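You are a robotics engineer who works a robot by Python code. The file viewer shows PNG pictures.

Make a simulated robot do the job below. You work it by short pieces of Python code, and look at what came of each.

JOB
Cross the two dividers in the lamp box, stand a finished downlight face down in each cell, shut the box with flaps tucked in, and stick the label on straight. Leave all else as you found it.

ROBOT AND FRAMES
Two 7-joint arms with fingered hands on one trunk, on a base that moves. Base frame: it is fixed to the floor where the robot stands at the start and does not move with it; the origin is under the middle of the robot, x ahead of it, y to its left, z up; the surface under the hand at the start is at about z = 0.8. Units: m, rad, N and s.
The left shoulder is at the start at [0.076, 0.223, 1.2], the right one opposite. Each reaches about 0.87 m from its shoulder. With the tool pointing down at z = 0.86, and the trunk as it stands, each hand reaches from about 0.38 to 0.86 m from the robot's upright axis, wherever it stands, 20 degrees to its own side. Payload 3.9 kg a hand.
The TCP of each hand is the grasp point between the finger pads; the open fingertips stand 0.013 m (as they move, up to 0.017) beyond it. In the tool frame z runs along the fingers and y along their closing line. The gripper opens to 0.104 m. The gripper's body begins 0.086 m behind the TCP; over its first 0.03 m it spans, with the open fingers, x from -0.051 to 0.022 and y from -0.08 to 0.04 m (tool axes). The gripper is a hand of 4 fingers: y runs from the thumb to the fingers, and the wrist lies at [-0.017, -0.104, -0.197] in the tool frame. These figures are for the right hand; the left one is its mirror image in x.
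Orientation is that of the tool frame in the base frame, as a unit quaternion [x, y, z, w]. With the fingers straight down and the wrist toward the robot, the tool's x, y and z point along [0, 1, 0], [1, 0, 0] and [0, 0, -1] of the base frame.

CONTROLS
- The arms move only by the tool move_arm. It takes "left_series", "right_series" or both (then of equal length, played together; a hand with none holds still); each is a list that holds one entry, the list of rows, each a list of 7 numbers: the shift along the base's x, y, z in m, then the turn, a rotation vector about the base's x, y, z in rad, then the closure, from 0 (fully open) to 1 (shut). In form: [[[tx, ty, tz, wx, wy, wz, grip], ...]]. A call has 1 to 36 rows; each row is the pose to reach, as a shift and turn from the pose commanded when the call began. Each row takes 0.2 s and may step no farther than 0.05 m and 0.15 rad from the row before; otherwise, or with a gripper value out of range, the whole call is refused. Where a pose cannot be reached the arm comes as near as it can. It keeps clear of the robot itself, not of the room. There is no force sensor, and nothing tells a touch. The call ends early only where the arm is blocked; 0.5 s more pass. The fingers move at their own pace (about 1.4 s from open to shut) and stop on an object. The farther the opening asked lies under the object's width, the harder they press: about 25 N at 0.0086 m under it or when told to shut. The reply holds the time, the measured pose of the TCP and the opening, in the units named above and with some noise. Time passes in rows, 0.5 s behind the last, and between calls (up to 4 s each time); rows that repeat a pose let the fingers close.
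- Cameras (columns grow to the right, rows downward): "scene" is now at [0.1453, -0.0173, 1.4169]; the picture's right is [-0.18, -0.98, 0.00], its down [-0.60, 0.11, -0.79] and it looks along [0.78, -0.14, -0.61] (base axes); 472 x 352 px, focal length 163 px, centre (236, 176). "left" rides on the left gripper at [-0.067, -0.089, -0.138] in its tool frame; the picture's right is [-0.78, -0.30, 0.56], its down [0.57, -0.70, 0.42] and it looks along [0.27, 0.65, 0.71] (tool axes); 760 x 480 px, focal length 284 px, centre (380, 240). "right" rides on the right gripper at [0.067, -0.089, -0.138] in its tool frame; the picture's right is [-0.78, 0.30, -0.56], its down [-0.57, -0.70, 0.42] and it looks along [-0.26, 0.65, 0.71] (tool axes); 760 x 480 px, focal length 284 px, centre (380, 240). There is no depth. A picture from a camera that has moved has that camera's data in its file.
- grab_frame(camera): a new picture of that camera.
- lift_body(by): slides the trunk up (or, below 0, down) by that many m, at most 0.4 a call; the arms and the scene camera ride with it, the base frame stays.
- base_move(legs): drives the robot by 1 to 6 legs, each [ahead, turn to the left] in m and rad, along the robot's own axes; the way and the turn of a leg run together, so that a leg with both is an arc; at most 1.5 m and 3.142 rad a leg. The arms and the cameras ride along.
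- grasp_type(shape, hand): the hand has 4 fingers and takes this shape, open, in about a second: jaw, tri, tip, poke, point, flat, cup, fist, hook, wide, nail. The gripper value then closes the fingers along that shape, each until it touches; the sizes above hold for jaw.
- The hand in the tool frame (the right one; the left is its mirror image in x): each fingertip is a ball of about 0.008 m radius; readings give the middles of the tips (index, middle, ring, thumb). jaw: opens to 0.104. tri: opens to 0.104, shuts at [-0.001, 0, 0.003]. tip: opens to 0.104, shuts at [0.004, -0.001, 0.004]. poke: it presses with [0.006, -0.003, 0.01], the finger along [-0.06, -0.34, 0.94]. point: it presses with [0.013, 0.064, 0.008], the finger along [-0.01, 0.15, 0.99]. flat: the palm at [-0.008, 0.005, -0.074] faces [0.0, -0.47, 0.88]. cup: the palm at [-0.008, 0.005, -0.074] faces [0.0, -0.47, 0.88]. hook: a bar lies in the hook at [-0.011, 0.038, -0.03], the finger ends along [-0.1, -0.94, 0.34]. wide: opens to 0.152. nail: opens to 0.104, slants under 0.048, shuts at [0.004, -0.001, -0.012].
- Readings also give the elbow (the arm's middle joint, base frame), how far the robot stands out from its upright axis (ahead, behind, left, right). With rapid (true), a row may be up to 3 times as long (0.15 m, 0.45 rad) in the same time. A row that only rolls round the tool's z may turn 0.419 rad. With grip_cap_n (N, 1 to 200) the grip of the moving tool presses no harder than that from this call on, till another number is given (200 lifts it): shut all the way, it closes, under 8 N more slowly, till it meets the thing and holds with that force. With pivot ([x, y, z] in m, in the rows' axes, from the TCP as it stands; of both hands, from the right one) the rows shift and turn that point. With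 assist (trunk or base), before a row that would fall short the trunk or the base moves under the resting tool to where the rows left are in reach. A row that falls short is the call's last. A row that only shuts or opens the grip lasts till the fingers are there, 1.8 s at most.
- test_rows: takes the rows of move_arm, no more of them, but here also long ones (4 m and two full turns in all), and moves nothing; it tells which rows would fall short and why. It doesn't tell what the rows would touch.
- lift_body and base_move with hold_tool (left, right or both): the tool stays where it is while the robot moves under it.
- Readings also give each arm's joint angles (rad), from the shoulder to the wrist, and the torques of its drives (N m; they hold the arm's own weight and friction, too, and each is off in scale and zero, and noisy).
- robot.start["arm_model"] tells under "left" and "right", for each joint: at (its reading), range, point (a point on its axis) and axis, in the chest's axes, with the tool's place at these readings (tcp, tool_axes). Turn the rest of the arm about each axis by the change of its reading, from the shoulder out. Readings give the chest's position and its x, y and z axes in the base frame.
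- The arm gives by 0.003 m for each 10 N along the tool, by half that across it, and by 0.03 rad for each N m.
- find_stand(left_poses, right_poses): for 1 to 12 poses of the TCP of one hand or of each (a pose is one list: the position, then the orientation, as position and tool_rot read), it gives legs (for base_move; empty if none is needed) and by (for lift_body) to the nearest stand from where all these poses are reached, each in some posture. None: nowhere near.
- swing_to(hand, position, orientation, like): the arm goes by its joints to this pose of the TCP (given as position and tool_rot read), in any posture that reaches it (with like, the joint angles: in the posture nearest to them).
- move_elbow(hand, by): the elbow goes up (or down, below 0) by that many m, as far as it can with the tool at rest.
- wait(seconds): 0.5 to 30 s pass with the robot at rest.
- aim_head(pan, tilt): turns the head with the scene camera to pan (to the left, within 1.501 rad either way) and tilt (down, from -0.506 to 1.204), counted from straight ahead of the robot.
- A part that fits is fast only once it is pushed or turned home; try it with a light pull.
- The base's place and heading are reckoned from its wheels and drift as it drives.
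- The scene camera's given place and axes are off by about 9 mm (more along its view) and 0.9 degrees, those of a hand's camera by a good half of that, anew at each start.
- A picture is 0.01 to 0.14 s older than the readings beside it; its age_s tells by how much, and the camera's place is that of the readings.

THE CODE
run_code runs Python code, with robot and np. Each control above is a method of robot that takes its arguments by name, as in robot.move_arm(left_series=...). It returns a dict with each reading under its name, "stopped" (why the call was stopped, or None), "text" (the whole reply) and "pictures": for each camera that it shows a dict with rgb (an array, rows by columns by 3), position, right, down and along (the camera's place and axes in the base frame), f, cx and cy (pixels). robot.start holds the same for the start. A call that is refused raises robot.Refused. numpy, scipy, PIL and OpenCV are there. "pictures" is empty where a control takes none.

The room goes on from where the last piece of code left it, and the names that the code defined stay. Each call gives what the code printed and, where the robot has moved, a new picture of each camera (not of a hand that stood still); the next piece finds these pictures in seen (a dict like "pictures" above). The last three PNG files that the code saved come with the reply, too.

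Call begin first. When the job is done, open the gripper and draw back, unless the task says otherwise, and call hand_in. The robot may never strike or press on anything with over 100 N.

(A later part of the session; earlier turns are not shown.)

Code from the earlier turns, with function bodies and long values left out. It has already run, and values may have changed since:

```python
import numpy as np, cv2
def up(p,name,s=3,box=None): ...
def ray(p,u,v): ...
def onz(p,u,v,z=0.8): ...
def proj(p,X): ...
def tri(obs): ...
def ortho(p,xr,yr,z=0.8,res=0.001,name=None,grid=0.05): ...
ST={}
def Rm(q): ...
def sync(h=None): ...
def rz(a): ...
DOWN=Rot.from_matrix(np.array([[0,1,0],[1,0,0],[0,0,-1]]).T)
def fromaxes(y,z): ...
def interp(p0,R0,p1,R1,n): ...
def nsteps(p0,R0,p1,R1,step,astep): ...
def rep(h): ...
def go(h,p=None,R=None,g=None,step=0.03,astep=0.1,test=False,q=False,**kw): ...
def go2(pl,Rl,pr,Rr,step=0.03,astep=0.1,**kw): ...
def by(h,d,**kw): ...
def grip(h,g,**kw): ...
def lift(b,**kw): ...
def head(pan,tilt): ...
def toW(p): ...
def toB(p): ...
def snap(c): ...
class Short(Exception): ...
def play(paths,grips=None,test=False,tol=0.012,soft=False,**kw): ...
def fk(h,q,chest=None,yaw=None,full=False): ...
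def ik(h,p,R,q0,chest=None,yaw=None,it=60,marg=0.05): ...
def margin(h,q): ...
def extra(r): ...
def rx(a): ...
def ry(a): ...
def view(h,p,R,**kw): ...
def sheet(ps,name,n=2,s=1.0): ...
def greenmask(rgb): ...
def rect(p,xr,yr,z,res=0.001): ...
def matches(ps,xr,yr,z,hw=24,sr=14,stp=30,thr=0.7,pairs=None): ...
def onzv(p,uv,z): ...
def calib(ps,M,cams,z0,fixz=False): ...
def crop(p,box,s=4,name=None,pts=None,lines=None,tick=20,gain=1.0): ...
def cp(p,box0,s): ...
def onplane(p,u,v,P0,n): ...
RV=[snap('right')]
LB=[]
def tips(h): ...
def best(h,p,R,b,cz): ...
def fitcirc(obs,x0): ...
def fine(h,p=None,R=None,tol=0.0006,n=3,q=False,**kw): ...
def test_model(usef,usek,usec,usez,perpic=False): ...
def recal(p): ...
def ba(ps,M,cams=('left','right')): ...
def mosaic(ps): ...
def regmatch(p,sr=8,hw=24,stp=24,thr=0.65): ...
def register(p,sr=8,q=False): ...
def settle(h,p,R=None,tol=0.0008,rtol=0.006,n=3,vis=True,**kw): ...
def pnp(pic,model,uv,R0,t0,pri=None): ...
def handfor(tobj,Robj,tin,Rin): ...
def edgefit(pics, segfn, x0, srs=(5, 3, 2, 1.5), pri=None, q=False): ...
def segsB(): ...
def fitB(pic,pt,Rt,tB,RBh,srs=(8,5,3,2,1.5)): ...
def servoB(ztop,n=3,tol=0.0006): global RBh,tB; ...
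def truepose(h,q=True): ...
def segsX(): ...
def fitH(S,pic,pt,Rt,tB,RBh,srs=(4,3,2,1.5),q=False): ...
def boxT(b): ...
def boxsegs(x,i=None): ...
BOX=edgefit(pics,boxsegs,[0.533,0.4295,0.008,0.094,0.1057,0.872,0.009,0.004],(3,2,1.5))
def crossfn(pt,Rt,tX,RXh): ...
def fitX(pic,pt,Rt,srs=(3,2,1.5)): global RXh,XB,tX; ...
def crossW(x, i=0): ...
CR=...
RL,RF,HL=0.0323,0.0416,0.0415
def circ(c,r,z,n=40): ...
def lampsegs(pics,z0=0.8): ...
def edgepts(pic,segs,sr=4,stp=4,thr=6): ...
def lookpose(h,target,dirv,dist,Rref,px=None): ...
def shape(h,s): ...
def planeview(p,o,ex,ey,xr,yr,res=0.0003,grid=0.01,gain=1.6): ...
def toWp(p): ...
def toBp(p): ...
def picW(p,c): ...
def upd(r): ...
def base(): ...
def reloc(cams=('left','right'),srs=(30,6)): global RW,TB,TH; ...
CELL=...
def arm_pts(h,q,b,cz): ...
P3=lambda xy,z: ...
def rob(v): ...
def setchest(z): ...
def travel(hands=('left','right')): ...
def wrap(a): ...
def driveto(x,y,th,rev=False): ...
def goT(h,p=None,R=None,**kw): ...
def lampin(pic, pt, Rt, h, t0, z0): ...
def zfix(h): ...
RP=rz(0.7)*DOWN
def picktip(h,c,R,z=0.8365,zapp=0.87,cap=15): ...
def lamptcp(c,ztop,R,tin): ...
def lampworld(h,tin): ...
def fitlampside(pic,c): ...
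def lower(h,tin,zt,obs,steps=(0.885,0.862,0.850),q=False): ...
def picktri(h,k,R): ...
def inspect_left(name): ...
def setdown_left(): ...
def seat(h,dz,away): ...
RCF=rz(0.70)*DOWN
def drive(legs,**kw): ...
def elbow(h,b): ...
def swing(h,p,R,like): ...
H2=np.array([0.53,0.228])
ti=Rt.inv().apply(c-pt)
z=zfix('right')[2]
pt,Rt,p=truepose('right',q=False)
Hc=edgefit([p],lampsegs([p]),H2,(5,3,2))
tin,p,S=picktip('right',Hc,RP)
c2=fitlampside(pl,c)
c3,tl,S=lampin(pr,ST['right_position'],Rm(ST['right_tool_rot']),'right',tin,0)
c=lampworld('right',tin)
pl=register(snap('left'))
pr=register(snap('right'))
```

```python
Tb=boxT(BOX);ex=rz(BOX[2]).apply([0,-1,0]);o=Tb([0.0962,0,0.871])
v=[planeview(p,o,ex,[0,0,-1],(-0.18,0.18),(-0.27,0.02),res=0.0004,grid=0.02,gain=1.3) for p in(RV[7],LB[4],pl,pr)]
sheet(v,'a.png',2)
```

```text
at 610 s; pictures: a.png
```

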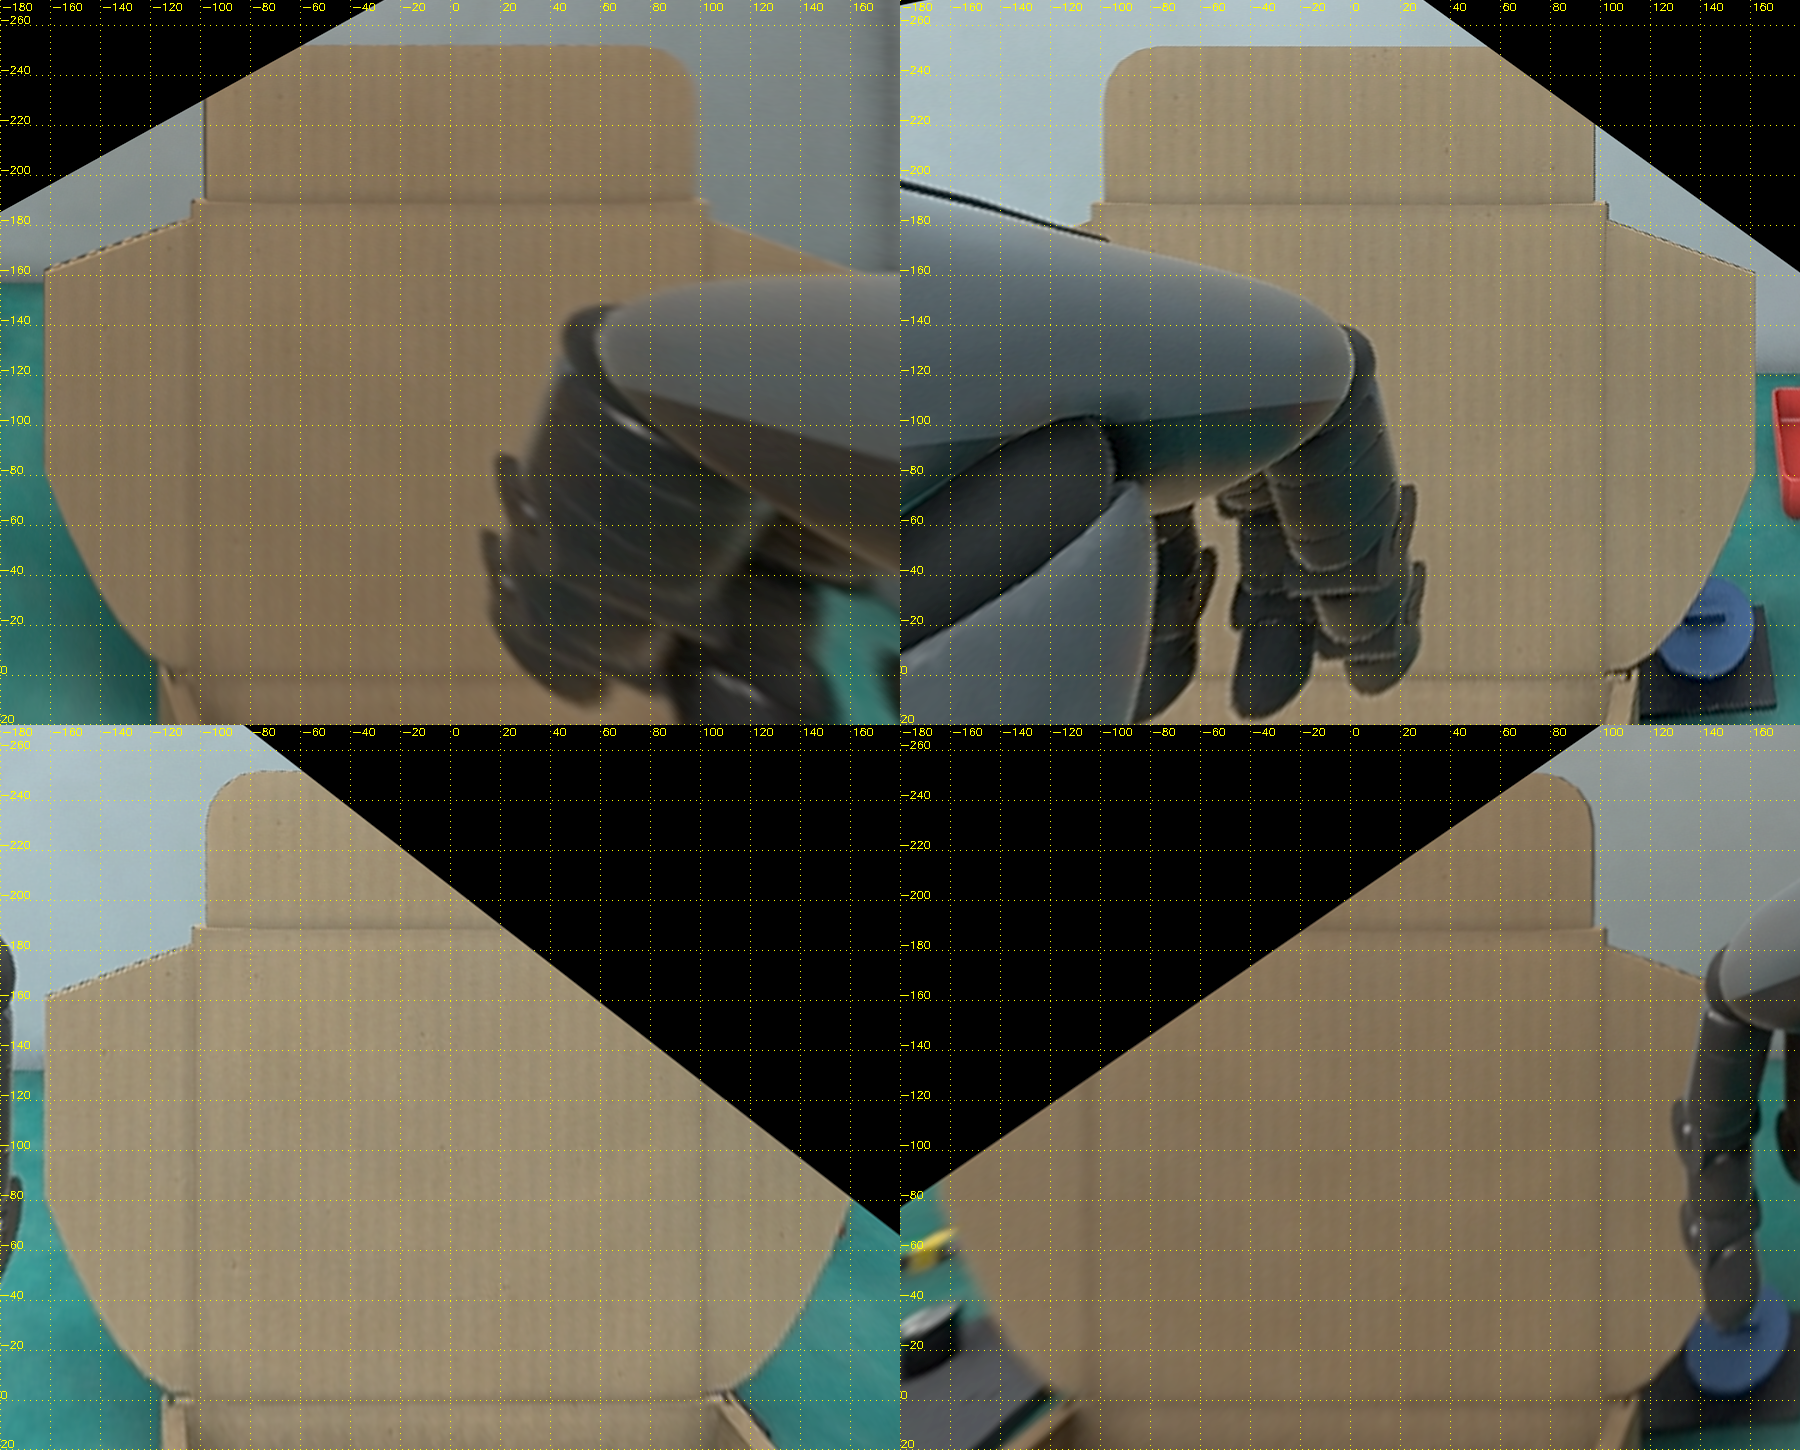

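```python
goT('right',[0.60,0.14,1.10],rz(0.5)*DOWN)
goT('left',[0.40,0.66,1.10],rz(0.4)*DOWN)
travel(); print(ST['left_position'],ST['right_position'],ST['left_elbow'],ST['right_elbow'],ST['stands out'])
drive([[-0.14,0]])
driveto(-0.02,0.43,0.0)
head(0,0.75)
setchest(1.25)
reloc()
print(ST['left_joint angles'],ST['right_joint angles'],ST['left_position'],ST['right_position'])
```

```text
right hand would fall short: row 2, 3, 4, 5 (row 2: the arm would meet the robot's body; short by 0.027 m and 0.035 rad; another posture of the arm reaches the last pose; with assist the robot looks for a place from which the rows are in reach)
Traceback (most recent call last):
  File "code86", line 2, in <module>
    goT('right',[0.60,0.14,1.10],rz(0.5)*DOWN)
    ~~~^^^^^^^^^^^^^^^^^^^^^^^^^^^^^^^^^^^^^^^
  File "code58", line 6, in goT
    print(t); raise Short()
              ^^^^^^^^^^^^^
Short
at 610 s; pictures: scene
```

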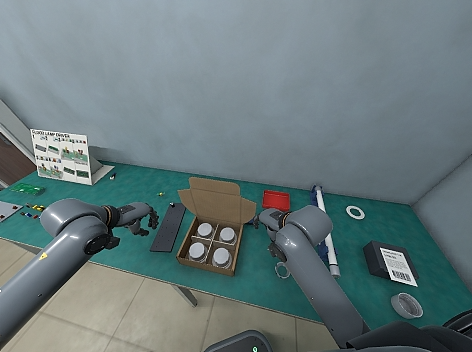

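```python
print(ST['right_joint angles'],ST['right_elbow'])
setchest(1.38)
drive([[-0.16,0]])
b=base()
print(go('right',rob([0.53,-0.25,1.05]),rz(b[2])*DOWN,test=True))
goT('right',rob([0.53,-0.25,1.05]),rz(b[2])*DOWN)
goT('right',rob([0.50,-0.30,1.19]),rz(b[2]-0.1)*DOWN)
goT('left',rob([0.50,0.30,1.19]),rz(b[2]+0.1)*DOWN)
print(ST['left_position'],ST['right_position'],ST['left_elbow'],ST['right_elbow'],ST['stands out'])
driveto(-0.02,0.43,0.0)
head(0,0.75)
print(ST['left_joint angles'],ST['right_joint angles'],ST['left_position'],ST['right_position'])
```

```text
[-0.396, 0.26, -0.344, 2.508, 0.035, -1.421, 0.157] [ 0.2123 -0.0585  1.0625]
None base [-0.0441  0.1276  0.5075] [0.562, 0.241, 0.527, 0.345]
every row is in reach
[0.2476 0.6356 1.1897] [0.5372 0.1104 1.1896] [-0.164   0.5983  1.2324] [ 0.2534 -0.0565  1.1172] [0.558, 0.241, 0.551, 0.367]
None base [-0.0325  0.4293  1.5295] [0.558, 0.243, 0.55, 0.367]
None base [-0.0305  0.4239 -0.0075] [0.558, 0.24, 0.551, 0.367]
[0.099, 1.035, -0.058, 2.374, 0.724, -1.543, 0.81] [0.236, 0.298, 0.063, 2.307, 0.218, -1.894, 0.269] [0.4703 0.7253 1.1899] [0.4665 0.1266 1.1883]
at 630 s; pictures: scene, right, left
```

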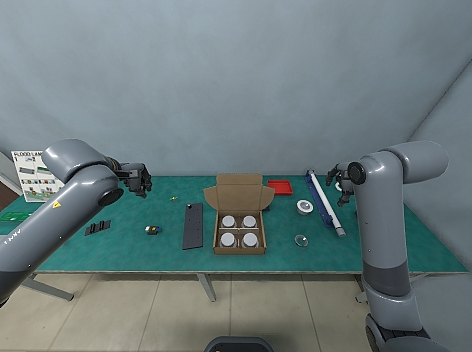

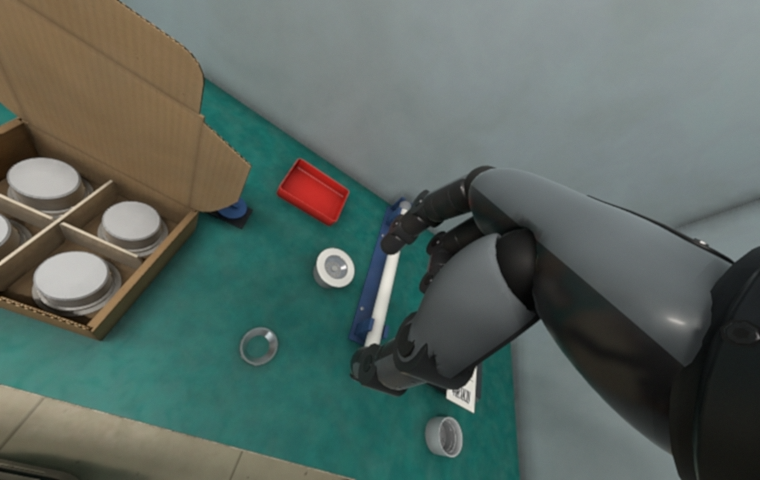

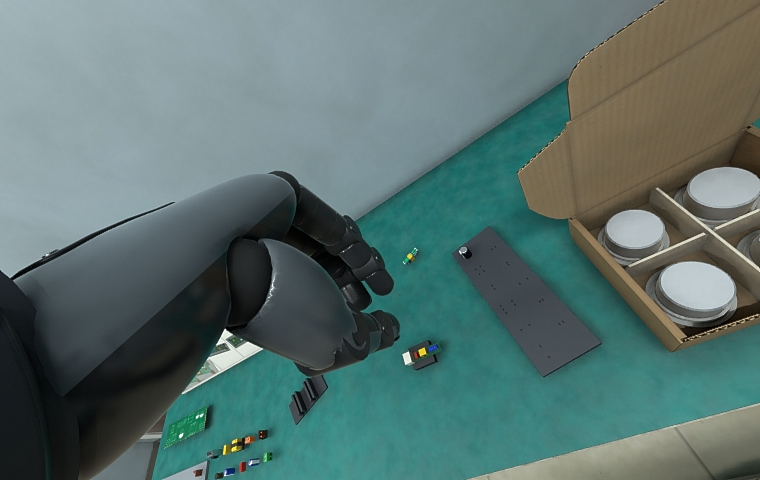

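```python
setchest(1.25)
reloc()
shape('left','jaw');shape('right','jaw')
HX,HZ,LL,LW,FL_=0.0962,0.871,0.188,0.1025,0.063
DF=np.array([(0.002,0),(0.003,0.008),(0.009,0.019),(0.02,0.03),(0.04,0.042),(0.08,0.06),(0.162,0.06),(0.182,0)])
def lidframe(phi):
    return np.array([-np.cos(phi),0,np.sin(phi)]),np.array([-np.sin(phi),0,-np.cos(phi)])
def Plid(phi,s,w,n=0):
    es,ni=lidframe(phi);return np.array([HX,0,HZ])+es*s+np.array([0,w,0])+ni*n
def Pside(phi,sg,al,s,d,n=0):
    # n>0: on the outer face side
    es,ni=lidframe(phi);y=np.array([0,sg,0.]);ed=y*np.cos(al)+ni*np.sin(al);no=y*np.sin(al)-ni*np.cos(al)
    return Plid(phi,s,sg*LW)+ed*d+no*n
def Pfront(phi,be,d,w,n=0):
    es,ni=lidframe(phi);ef=es*np.cos(be)+ni*np.sin(be);no=es*np.sin(be)-ni*np.cos(be)
    return Plid(phi,LL,w)+ef*d+no*n
def lidlines(x,box=None):
    phi,aL,aR,be=x[:4];Tb=boxT(BOX if box is None else box)
    Ls=[[Plid(phi,0,LW),Plid(phi,LL,LW),Plid(phi,LL,-LW),Plid(phi,0,-LW)],[Pside(phi,1,aL,*q) for q in DF],[Pside(phi,-1,aR,*q) for q in DF],
        [Pfront(phi,be,*q) for q in[(0,0.098),(0.041,0.098),(0.0566,0.0916),(FL_,0.076),(FL_,-0.076),(0.0566,-0.0916),(0.041,-0.098),(0,-0.098)]]]
    return [Tb(np.array(l)) for l in Ls]
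LID=np.array([np.pi/2,0,0,0])
RS={'right':fromaxes([1,0,0],[0,1,0]),'left':fromaxes([1,0,0],[0,-1,0])}
for h,y in(('right',0.20),('left',0.66)):
    print(go(h,[0.585,y,0.99],RS[h],test=True))
goT('right',[0.585,0.20,0.99],RS['right'],astep=0.08)
goT('left',[0.585,0.66,0.99],RS['left'],astep=0.08)
for h in RS: print(ST[h+'_joint angles'],ST[h+'_elbow'],ST[h+'_fingertips'])
def lidview(name='a.png',x=None,s=1.25,box=True):
    ps=[snap(c) for c in('left','right')]
    L=lidlines(LID if x is None else x)+(list(boxsegs(BOX)[:6]) if box else [])
    sheet([crop(p,(0,0,760,480),s,lines=L,gain=1.3,tick=50) for p in ps],name);return ps
ps=lidview()
```

```text
reloc n [188] shift mm [2.7 6.3] yaw 0.0055 med 0.46
reloc n [203] shift mm [ 0.5 -0.9] yaw -0.0017 med 0.24
base [-0.0275  0.4271 -0.0018]
every row is in reach
every row is in reach
[0.283, 0.23, 0.417, 1.436, 1.614, -1.293, 0.22] [0.1526 0.1332 0.9912] [[0.0116, 0.0555, 0.0046], [-0.0114, 0.0596, 0.0041], [-0.0352, 0.06, 0.0004], [-0.0005, -0.0596, 0.0009]]
[0.243, 0.36, 0.288, 1.424, 1.777, -1.18, 0.194] [0.1433 0.755  0.9969] [[-0.0122, 0.0569, 0.0029], [0.0117, 0.0601, 0.0041], [0.0346, 0.0599, 0.0006], [0.0004, -0.0592, 0.0007]]
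at 646 s; pictures: scene, right, left, a.png
```

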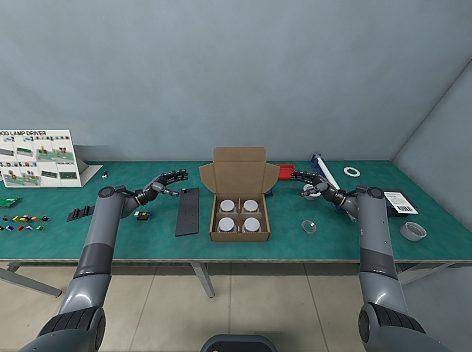

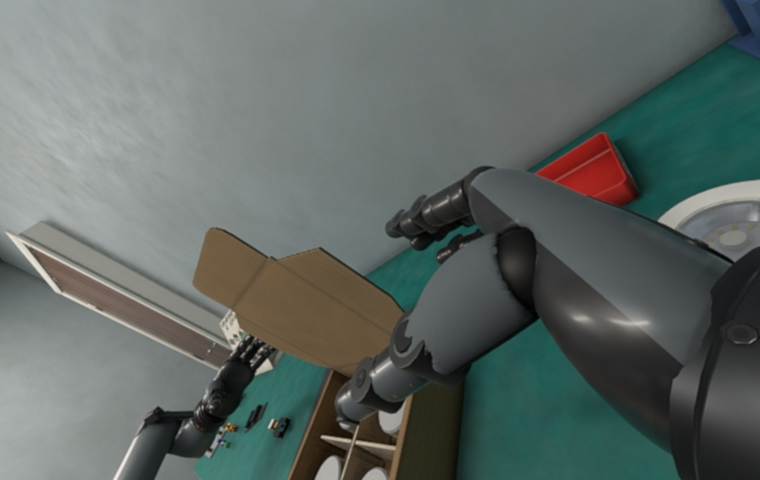

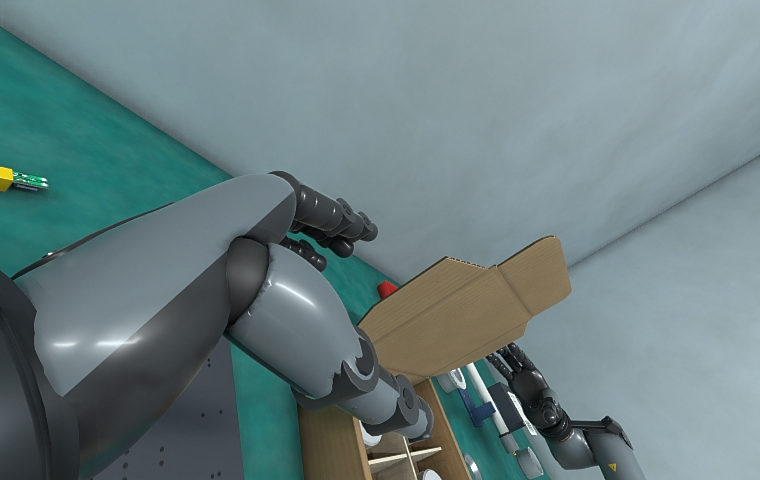

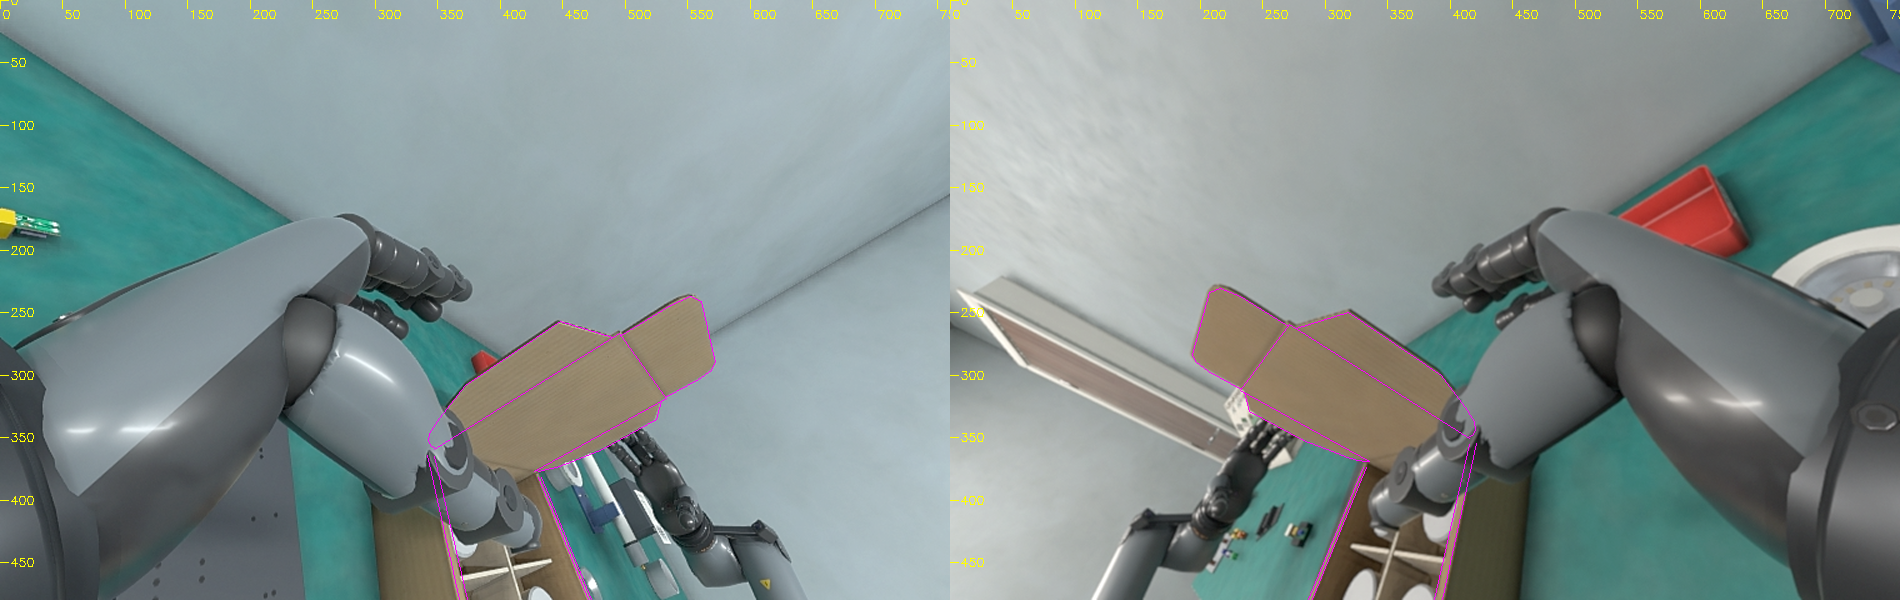

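```python
def cardmask(p):
    im=cv2.GaussianBlur(p['rgb'].astype(np.float32),(0,0),0.7);r,g,b=im[...,0],im[...,1],im[...,2]
    card=(r>1.04*g)&(g>1.14*b)&(r<1.55*g)&(r>45)
    green=(g>1.3*r)&(g>45)
    wall=(~card)&(g>118)&(b>0.9*g)
    bg=green|wall
    return card,bg
def polys(x):
    box=np.array(BOX);box[:3]+=x[4:7];Tb=boxT(box);phi,aL,aR,be=x[:4];out=[]
    for n in(0,0.003):
        out+=[[Plid(phi,0,LW,-n),Plid(phi,LL,LW,-n),Plid(phi,LL,-LW,-n),Plid(phi,0,-LW,-n)],[Pside(phi,1,aL,*q,n) for q in DF],[Pside(phi,-1,aR,*q,n) for q in DF],
        [Pfront(phi,be,*q,n) for q in[(0,0.098),(0.041,0.098),(0.0566,0.0916),(FL_,0.076),(FL_,-0.076),(0.0566,-0.0916),(0.041,-0.098),(0,-0.098)]]]
    out=[Tb(np.array(l)) for l in out]
    bx=Tb(np.array([[a,b,z] for a in(-0.098,0.099) for b in(-0.1147,0.1147) for z in(0.8,0.871)]))
    return out,bx
def sil(p,x):
    out,bx=polys(x);m=np.zeros(p['rgb'].shape[:2],np.uint8)
    for l in out:
        if ((l-p['position'])@p['along']).min()>0.01: cv2.fillPoly(m,[np.round((proj(p,l)-0.5)*16).astype(np.int32)],1,shift=4)
    if ((bx-p['position'])@p['along']).min()>0.01: cv2.fillConvexPoly(m,cv2.convexHull(np.round((proj(p,bx)-0.5)*16).astype(np.int32)),1,shift=4)
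    return m>0
def lidfit(ps,x0,free=(0,1,2,3),wide=(),q=False):
    Ms=[cardmask(p) for p in ps];x=np.r_[x0,np.zeros(7-len(x0))].astype(float)
    def cost(x):
        c=0
        for p,(card,bg) in zip(ps,Ms):
            m=sil(p,x);c+=np.count_nonzero(card&~m)+np.count_nonzero(bg&m)
        return c
    best_=cost(x);sc=np.array([0.5,1,1,1,0.03,0.03,0.3])
    for k in wide:
        for v in np.arange(-0.3,2.8,0.1) if k else np.arange(0,2.0,0.05):
            y=x.copy();y[k]=v;c=cost(y)
            if c<best_: best_,x=c,y
    for st in(0.2,0.1,0.05,0.025,0.012):
        imp=True
        while imp:
            imp=False
            for k in free:
                for sg in(1,-1):
                    y=x.copy();y[k]+=sg*st*sc[k];c=cost(y)
                    if c<best_: best_,x,imp=c,y,True
    if not q: print('lid deg',np.round(np.degrees(x[:4]),1),'box',np.round(x[4:]*1000,1),'cost',best_)
    return x
print(lidfit(ps,LID,free=range(7)))
TIPM={'right':np.array([-0.0113,0.06,0.004]),'left':np.array([0.0113,0.06,0.004])}
SG={'left':1,'right':-1}
def sidetcp(h,phi,al,s=0.105,d=0.045,n=0.010,R=None):
    R=RS[h] if R is None else R
    return boxT(BOX)(Pside(phi,SG[h],al,s,d,n))-R.apply(TIPM[h])
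D_=np.radians
p0=sidetcp('right',np.pi/2,D_(-15));print(p0)
goT('right',[p0[0],0.22,p0[2]]);goT('right',p0,step=0.015)
res=[]
for a in(10,30):
    goT('right',sidetcp('right',np.pi/2,D_(a)),step=0.005)
    ps=[snap(c) for c in('left','right')];x=lidfit(ps,LID,wide=(2,0));res.append((ps,x))
goT('right',p0,step=0.008);upd(robot.wait(seconds=0.5))
ps=[snap(c) for c in('left','right')];x=lidfit(ps,LID,wide=(2,0));res.append((ps,x))
sheet([crop(p,bx,2,lines=lidlines(x),gain=1.3,tick=50) for ps,x in res for p,bx in zip(ps,[(300,180,640,440),(100,130,440,390)])],'a.png')
```

```text
lid deg [90.   1.4  0.7 -0.7] box [-0.8 -0.8  0. ] cost 4721
[ 1.5708  0.025   0.012  -0.013  -0.0008 -0.0008  0.    ]
[0.5912 0.2833 0.9873]
lid deg [85.9  0.7  1.4 -0.7] box [0. 0. 0.] cost 6656
lid deg [77.3  0.   5.7 -0.7] box [0. 0. 0.] cost 7218
lid deg [88.8  1.4  2.9  1.4] box [0. 0. 0.] cost 7229
at 657 s; pictures: scene, right, a.png
```

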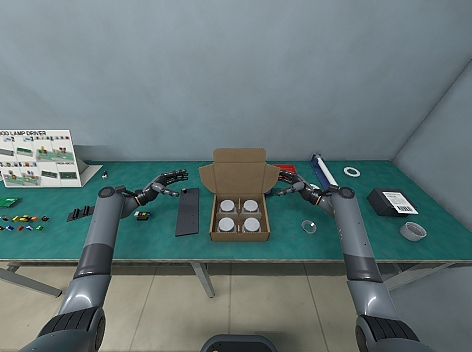

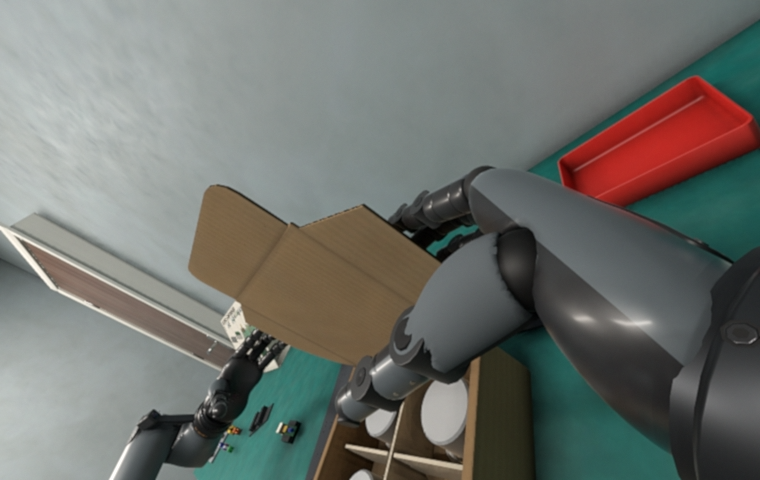

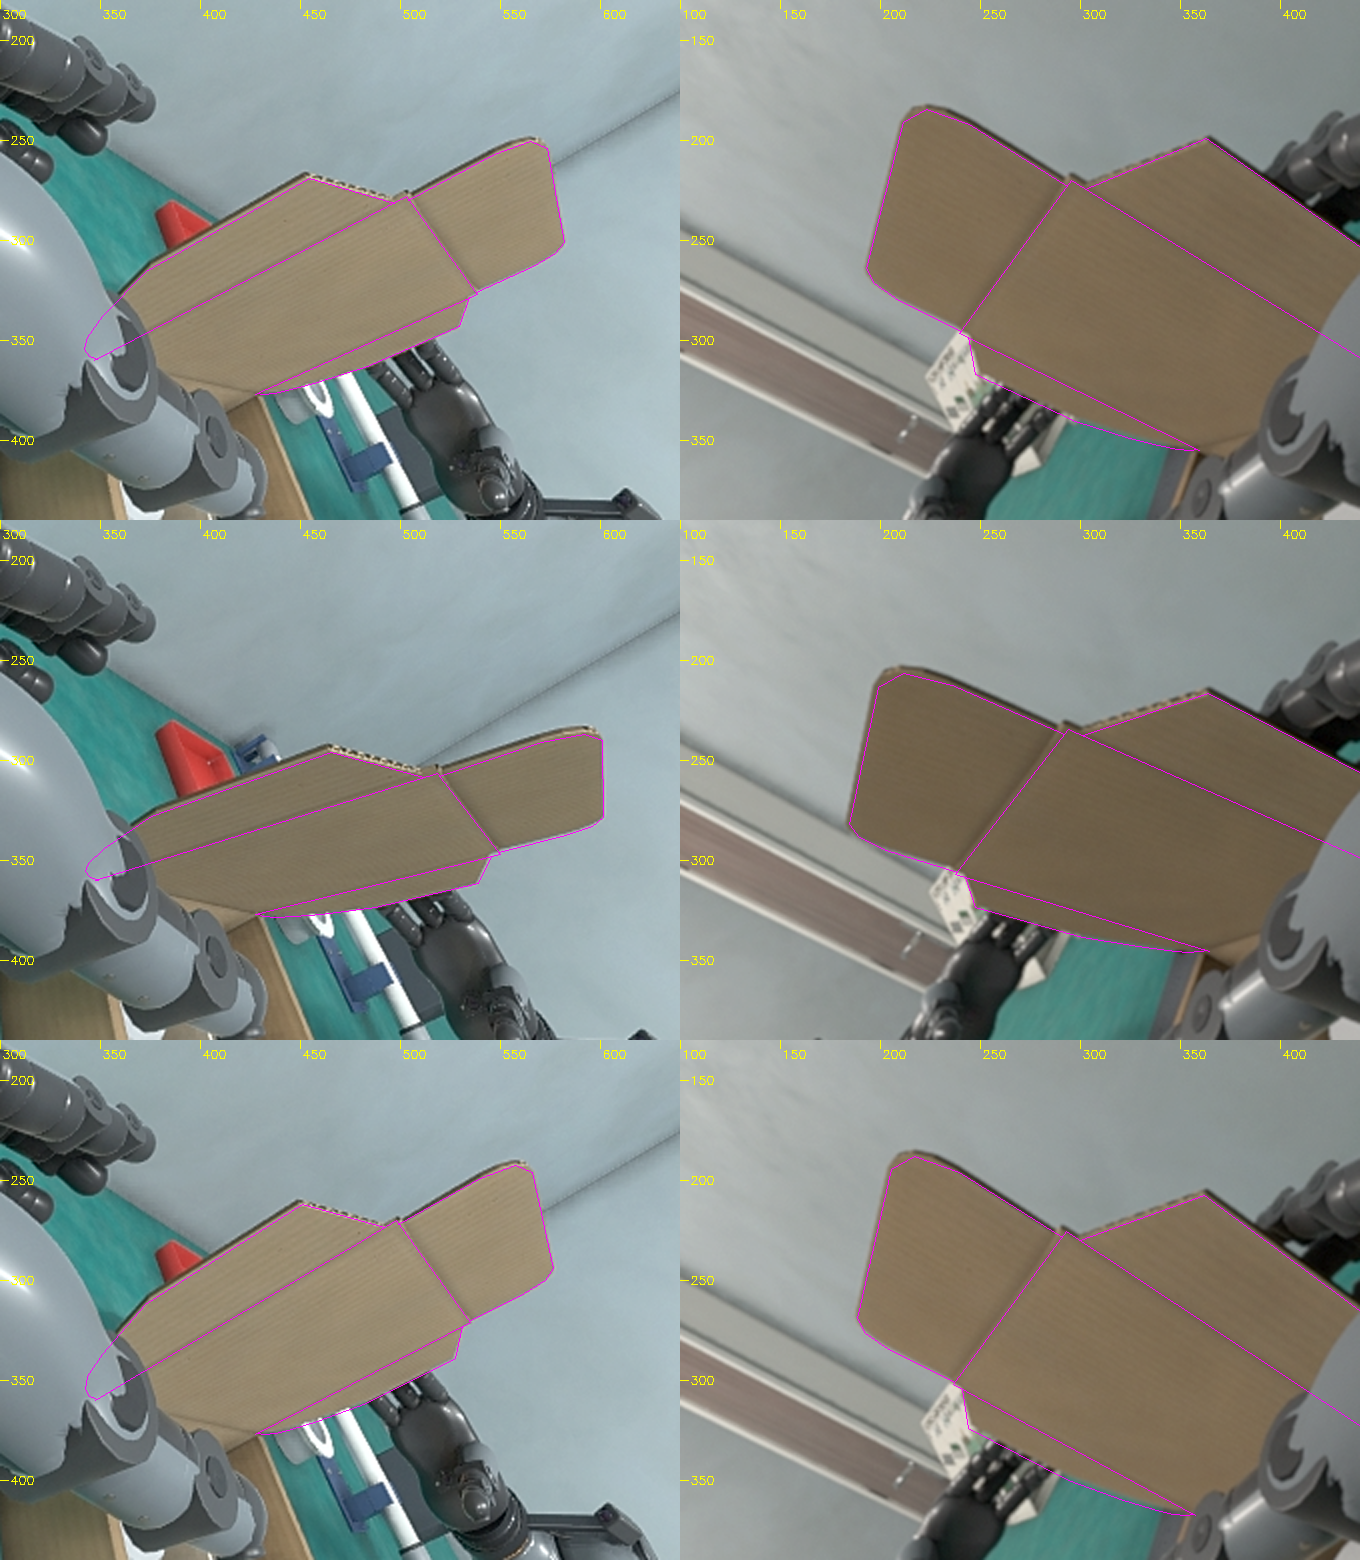

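```python
RBK={'left':fromaxes([0.53,0.85,0],[0.85,-0.53,0]),'right':fromaxes([0.53,-0.85,0],[0.85,0.53,0])}
def blocktcp(h,phi,s=0.15,w=0.04,gap=0.0):
    return boxT(BOX)(Plid(phi,s,SG[h]*w,0.008+gap))-RBK[h].apply([0,0,0.004])
goT('left',[0.53,0.64,1.02],RBK['left'],g=0.95,astep=0.08)
goT('left',blocktcp('left',np.pi/2,gap=0.03),step=0.02)
goT('left',blocktcp('left',np.pi/2,gap=0.002),step=0.007)
print(ST['left_joint angles'])
def arc(h,phi,a0,a1,step=5,**kw):
    n=int(np.ceil(abs(a1-a0)/step));pl_=[(sidetcp(h,phi,D_(a),**kw),RS[h]) for a in np.linspace(a0,a1,n+1)[1:]]
    return play({h:pl_})
res=[]
for a0,a1 in((-15,45),(45,90),(90,125)):
    arc('right',np.pi/2,a0,a1)
    ps=[snap(c) for c in('left','right')];s=snap('scene');x=lidfit(ps,[np.pi/2,0,D_(a1),0],free=(0,2));res.append((ps,s,x))
    print(ST['right_joint torques'],ST['right_fingertips'])
sheet([im for ps,s,x in res for im in(crop(ps[0],(380,100,760,480),1.3,lines=lidlines(x),gain=1.3,tick=50),crop(ps[1],(100,100,480,480),1.3,lines=lidlines(x),gain=1.3,tick=50),crop(s,(180,130,304,254),4,tick=0))],'a.png',3)
```

```text
[0.365, 0.487, -0.723, 1.89, 2.328, 1.018, -0.258]
lid deg [90.4  0.  56.5  0. ] box [0. 0. 0.] cost 19046
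[9.15, 1.49, 0.7, 8.62, 1.05, -0.58, -0.14] [[0.0121, 0.0582, 0.0035], [-0.0114, 0.0596, 0.0041], [-0.0352, 0.06, 0.0004], [-0.0005, -0.0596, 0.0009]]
lid deg [91.1  0.  90.   0. ] box [0. 0. 0.] cost 22904
[9.71, 0.7, 0.74, 8.6, 1.06, -0.36, -0.1] [[0.0125, 0.0575, 0.0027], [-0.0116, 0.0613, 0.0038], [-0.0352, 0.06, 0.0004], [-0.0005, -0.0596, 0.0009]]
lid deg [92.5  0.  90.6  0. ] box [0. 0. 0.] cost 21911
[10.1, 0.0, 0.72, 8.72, 0.89, 0.16, -0.12] [[0.0121, 0.0589, 0.003], [-0.0108, 0.0592, 0.0031], [-0.0352, 0.06, 0.0004], [-0.0005, -0.0596, 0.0009]]
at 674 s; pictures: scene, right, left, a.png
```

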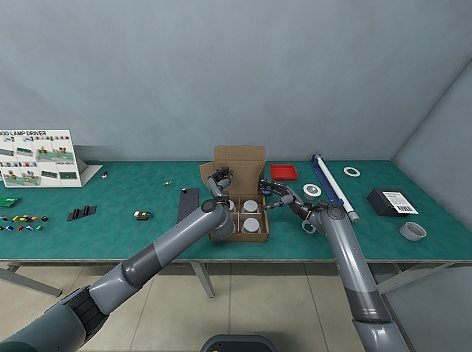

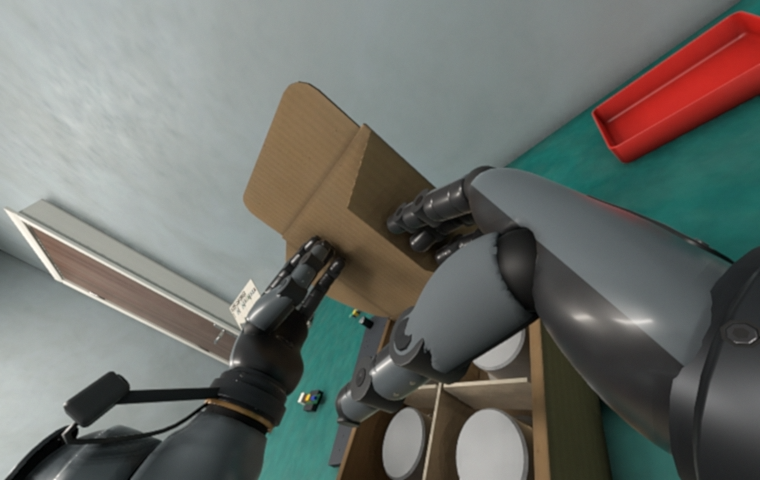

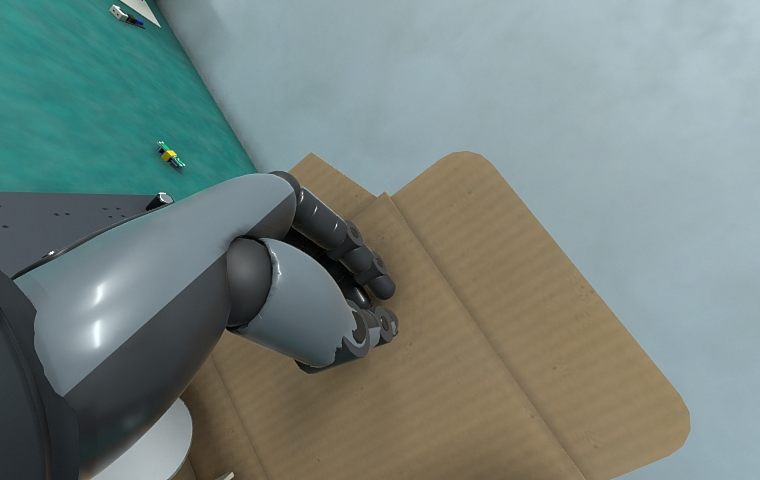

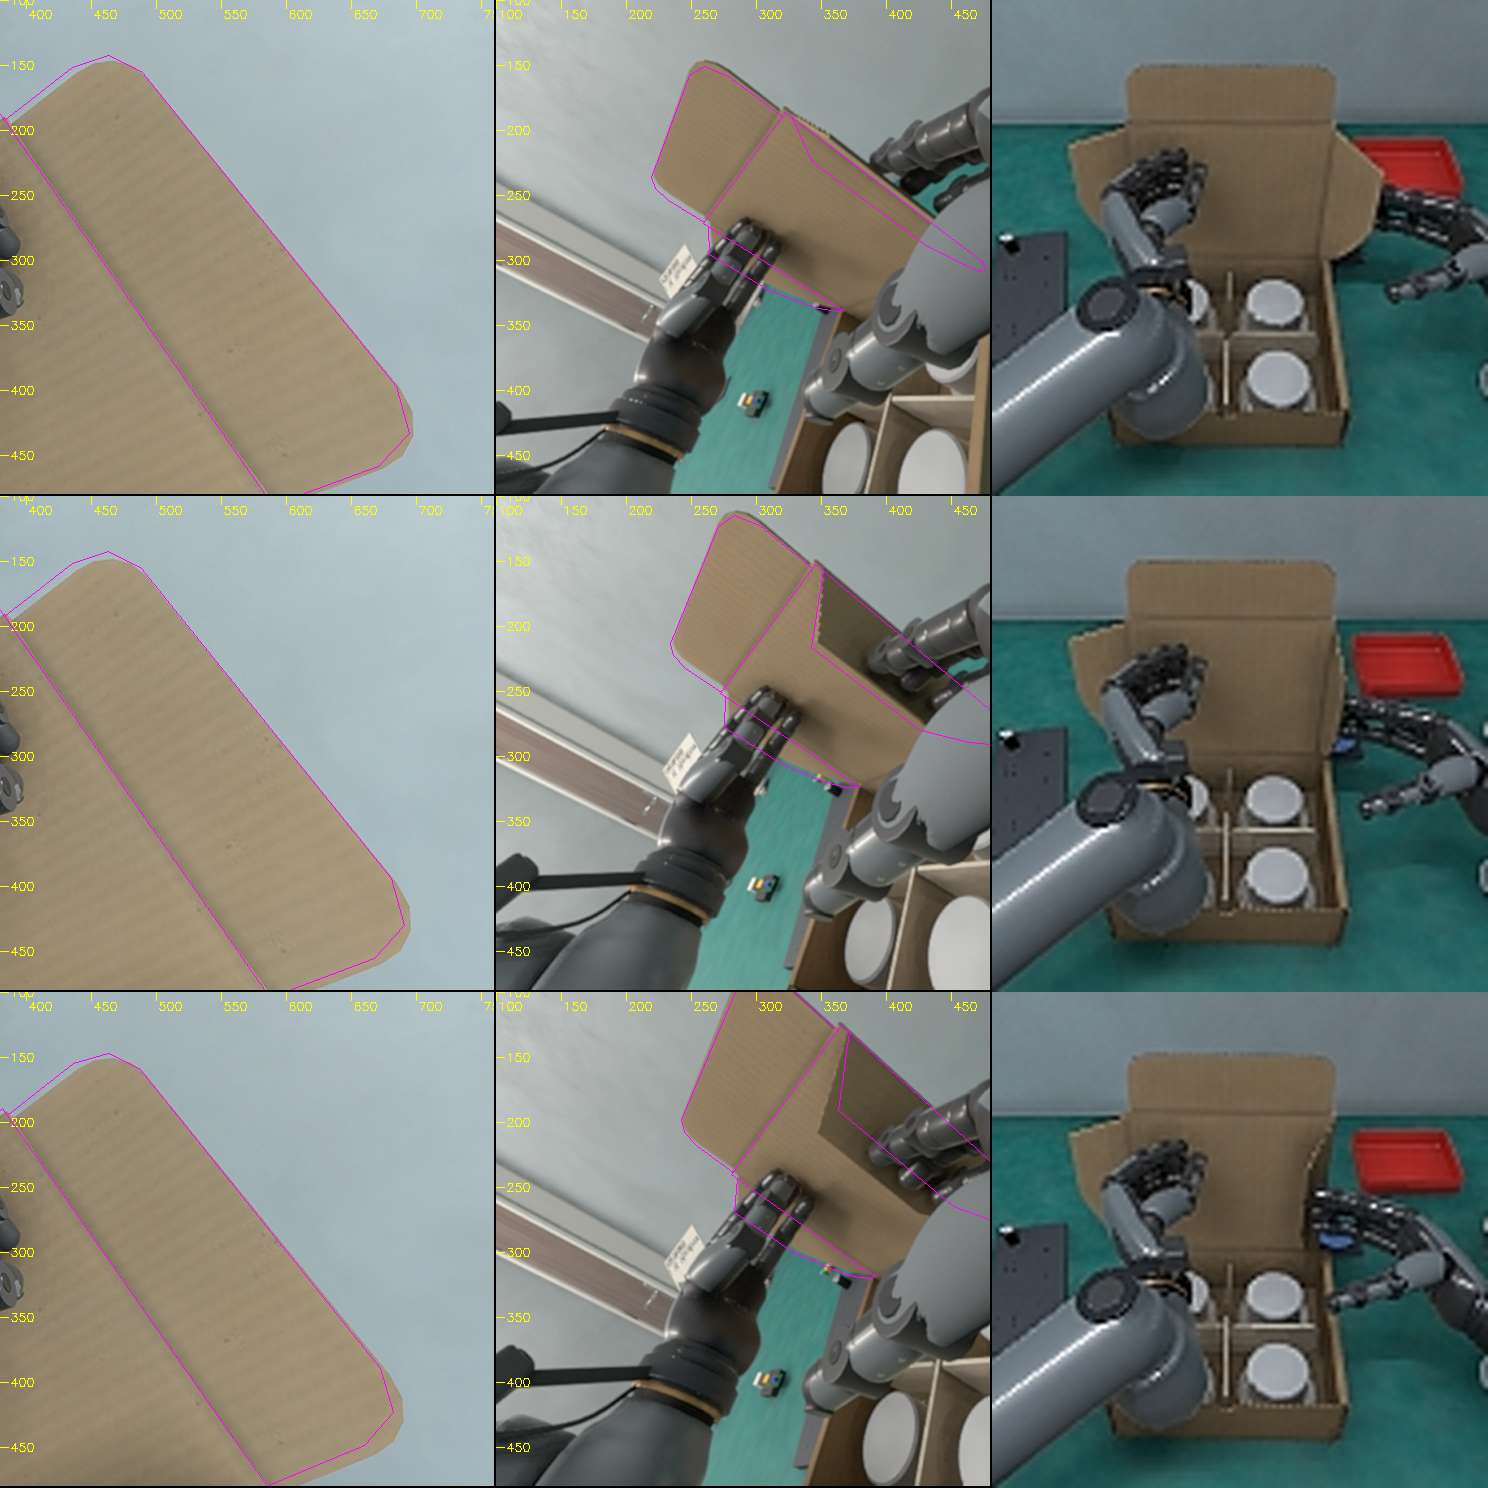

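```python
def cornerfit(p,u,v,fn,rng=(-0.5,3.1)):
    a=np.linspace(*rng,721);e=[np.linalg.norm(proj(p,boxT(BOX)(fn(t)))-[u,v]) for t in a];i=int(np.argmin(e));return round(float(np.degrees(a[i])),1),round(float(e[i]),1)
print(cornerfit(res[2][0][1],349,208,lambda a:Pside(D_(92),-1,a,0.162,0.06)))
res2=[]
for a0,a1 in((125,95),(95,65),(65,20)):
    arc('right',np.pi/2,a0,a1);upd(robot.wait(seconds=0.5))
    res2.append((snap('right'),snap('scene')))
sheet([crop(p,(200,60,480,340),2.2,gain=1.4,pts=[boxT(BOX)(Pside(np.pi/2,-1,D_(a),0.162,0.06)) for a in range(0,140,10)]) for p,s in res2]+[crop(s,(180,130,304,254),5,tick=0) for p,s in res2],'a.png',3)
```

```text
(114.3, 1.4)
at 682 s; pictures: scene, right, a.png
```

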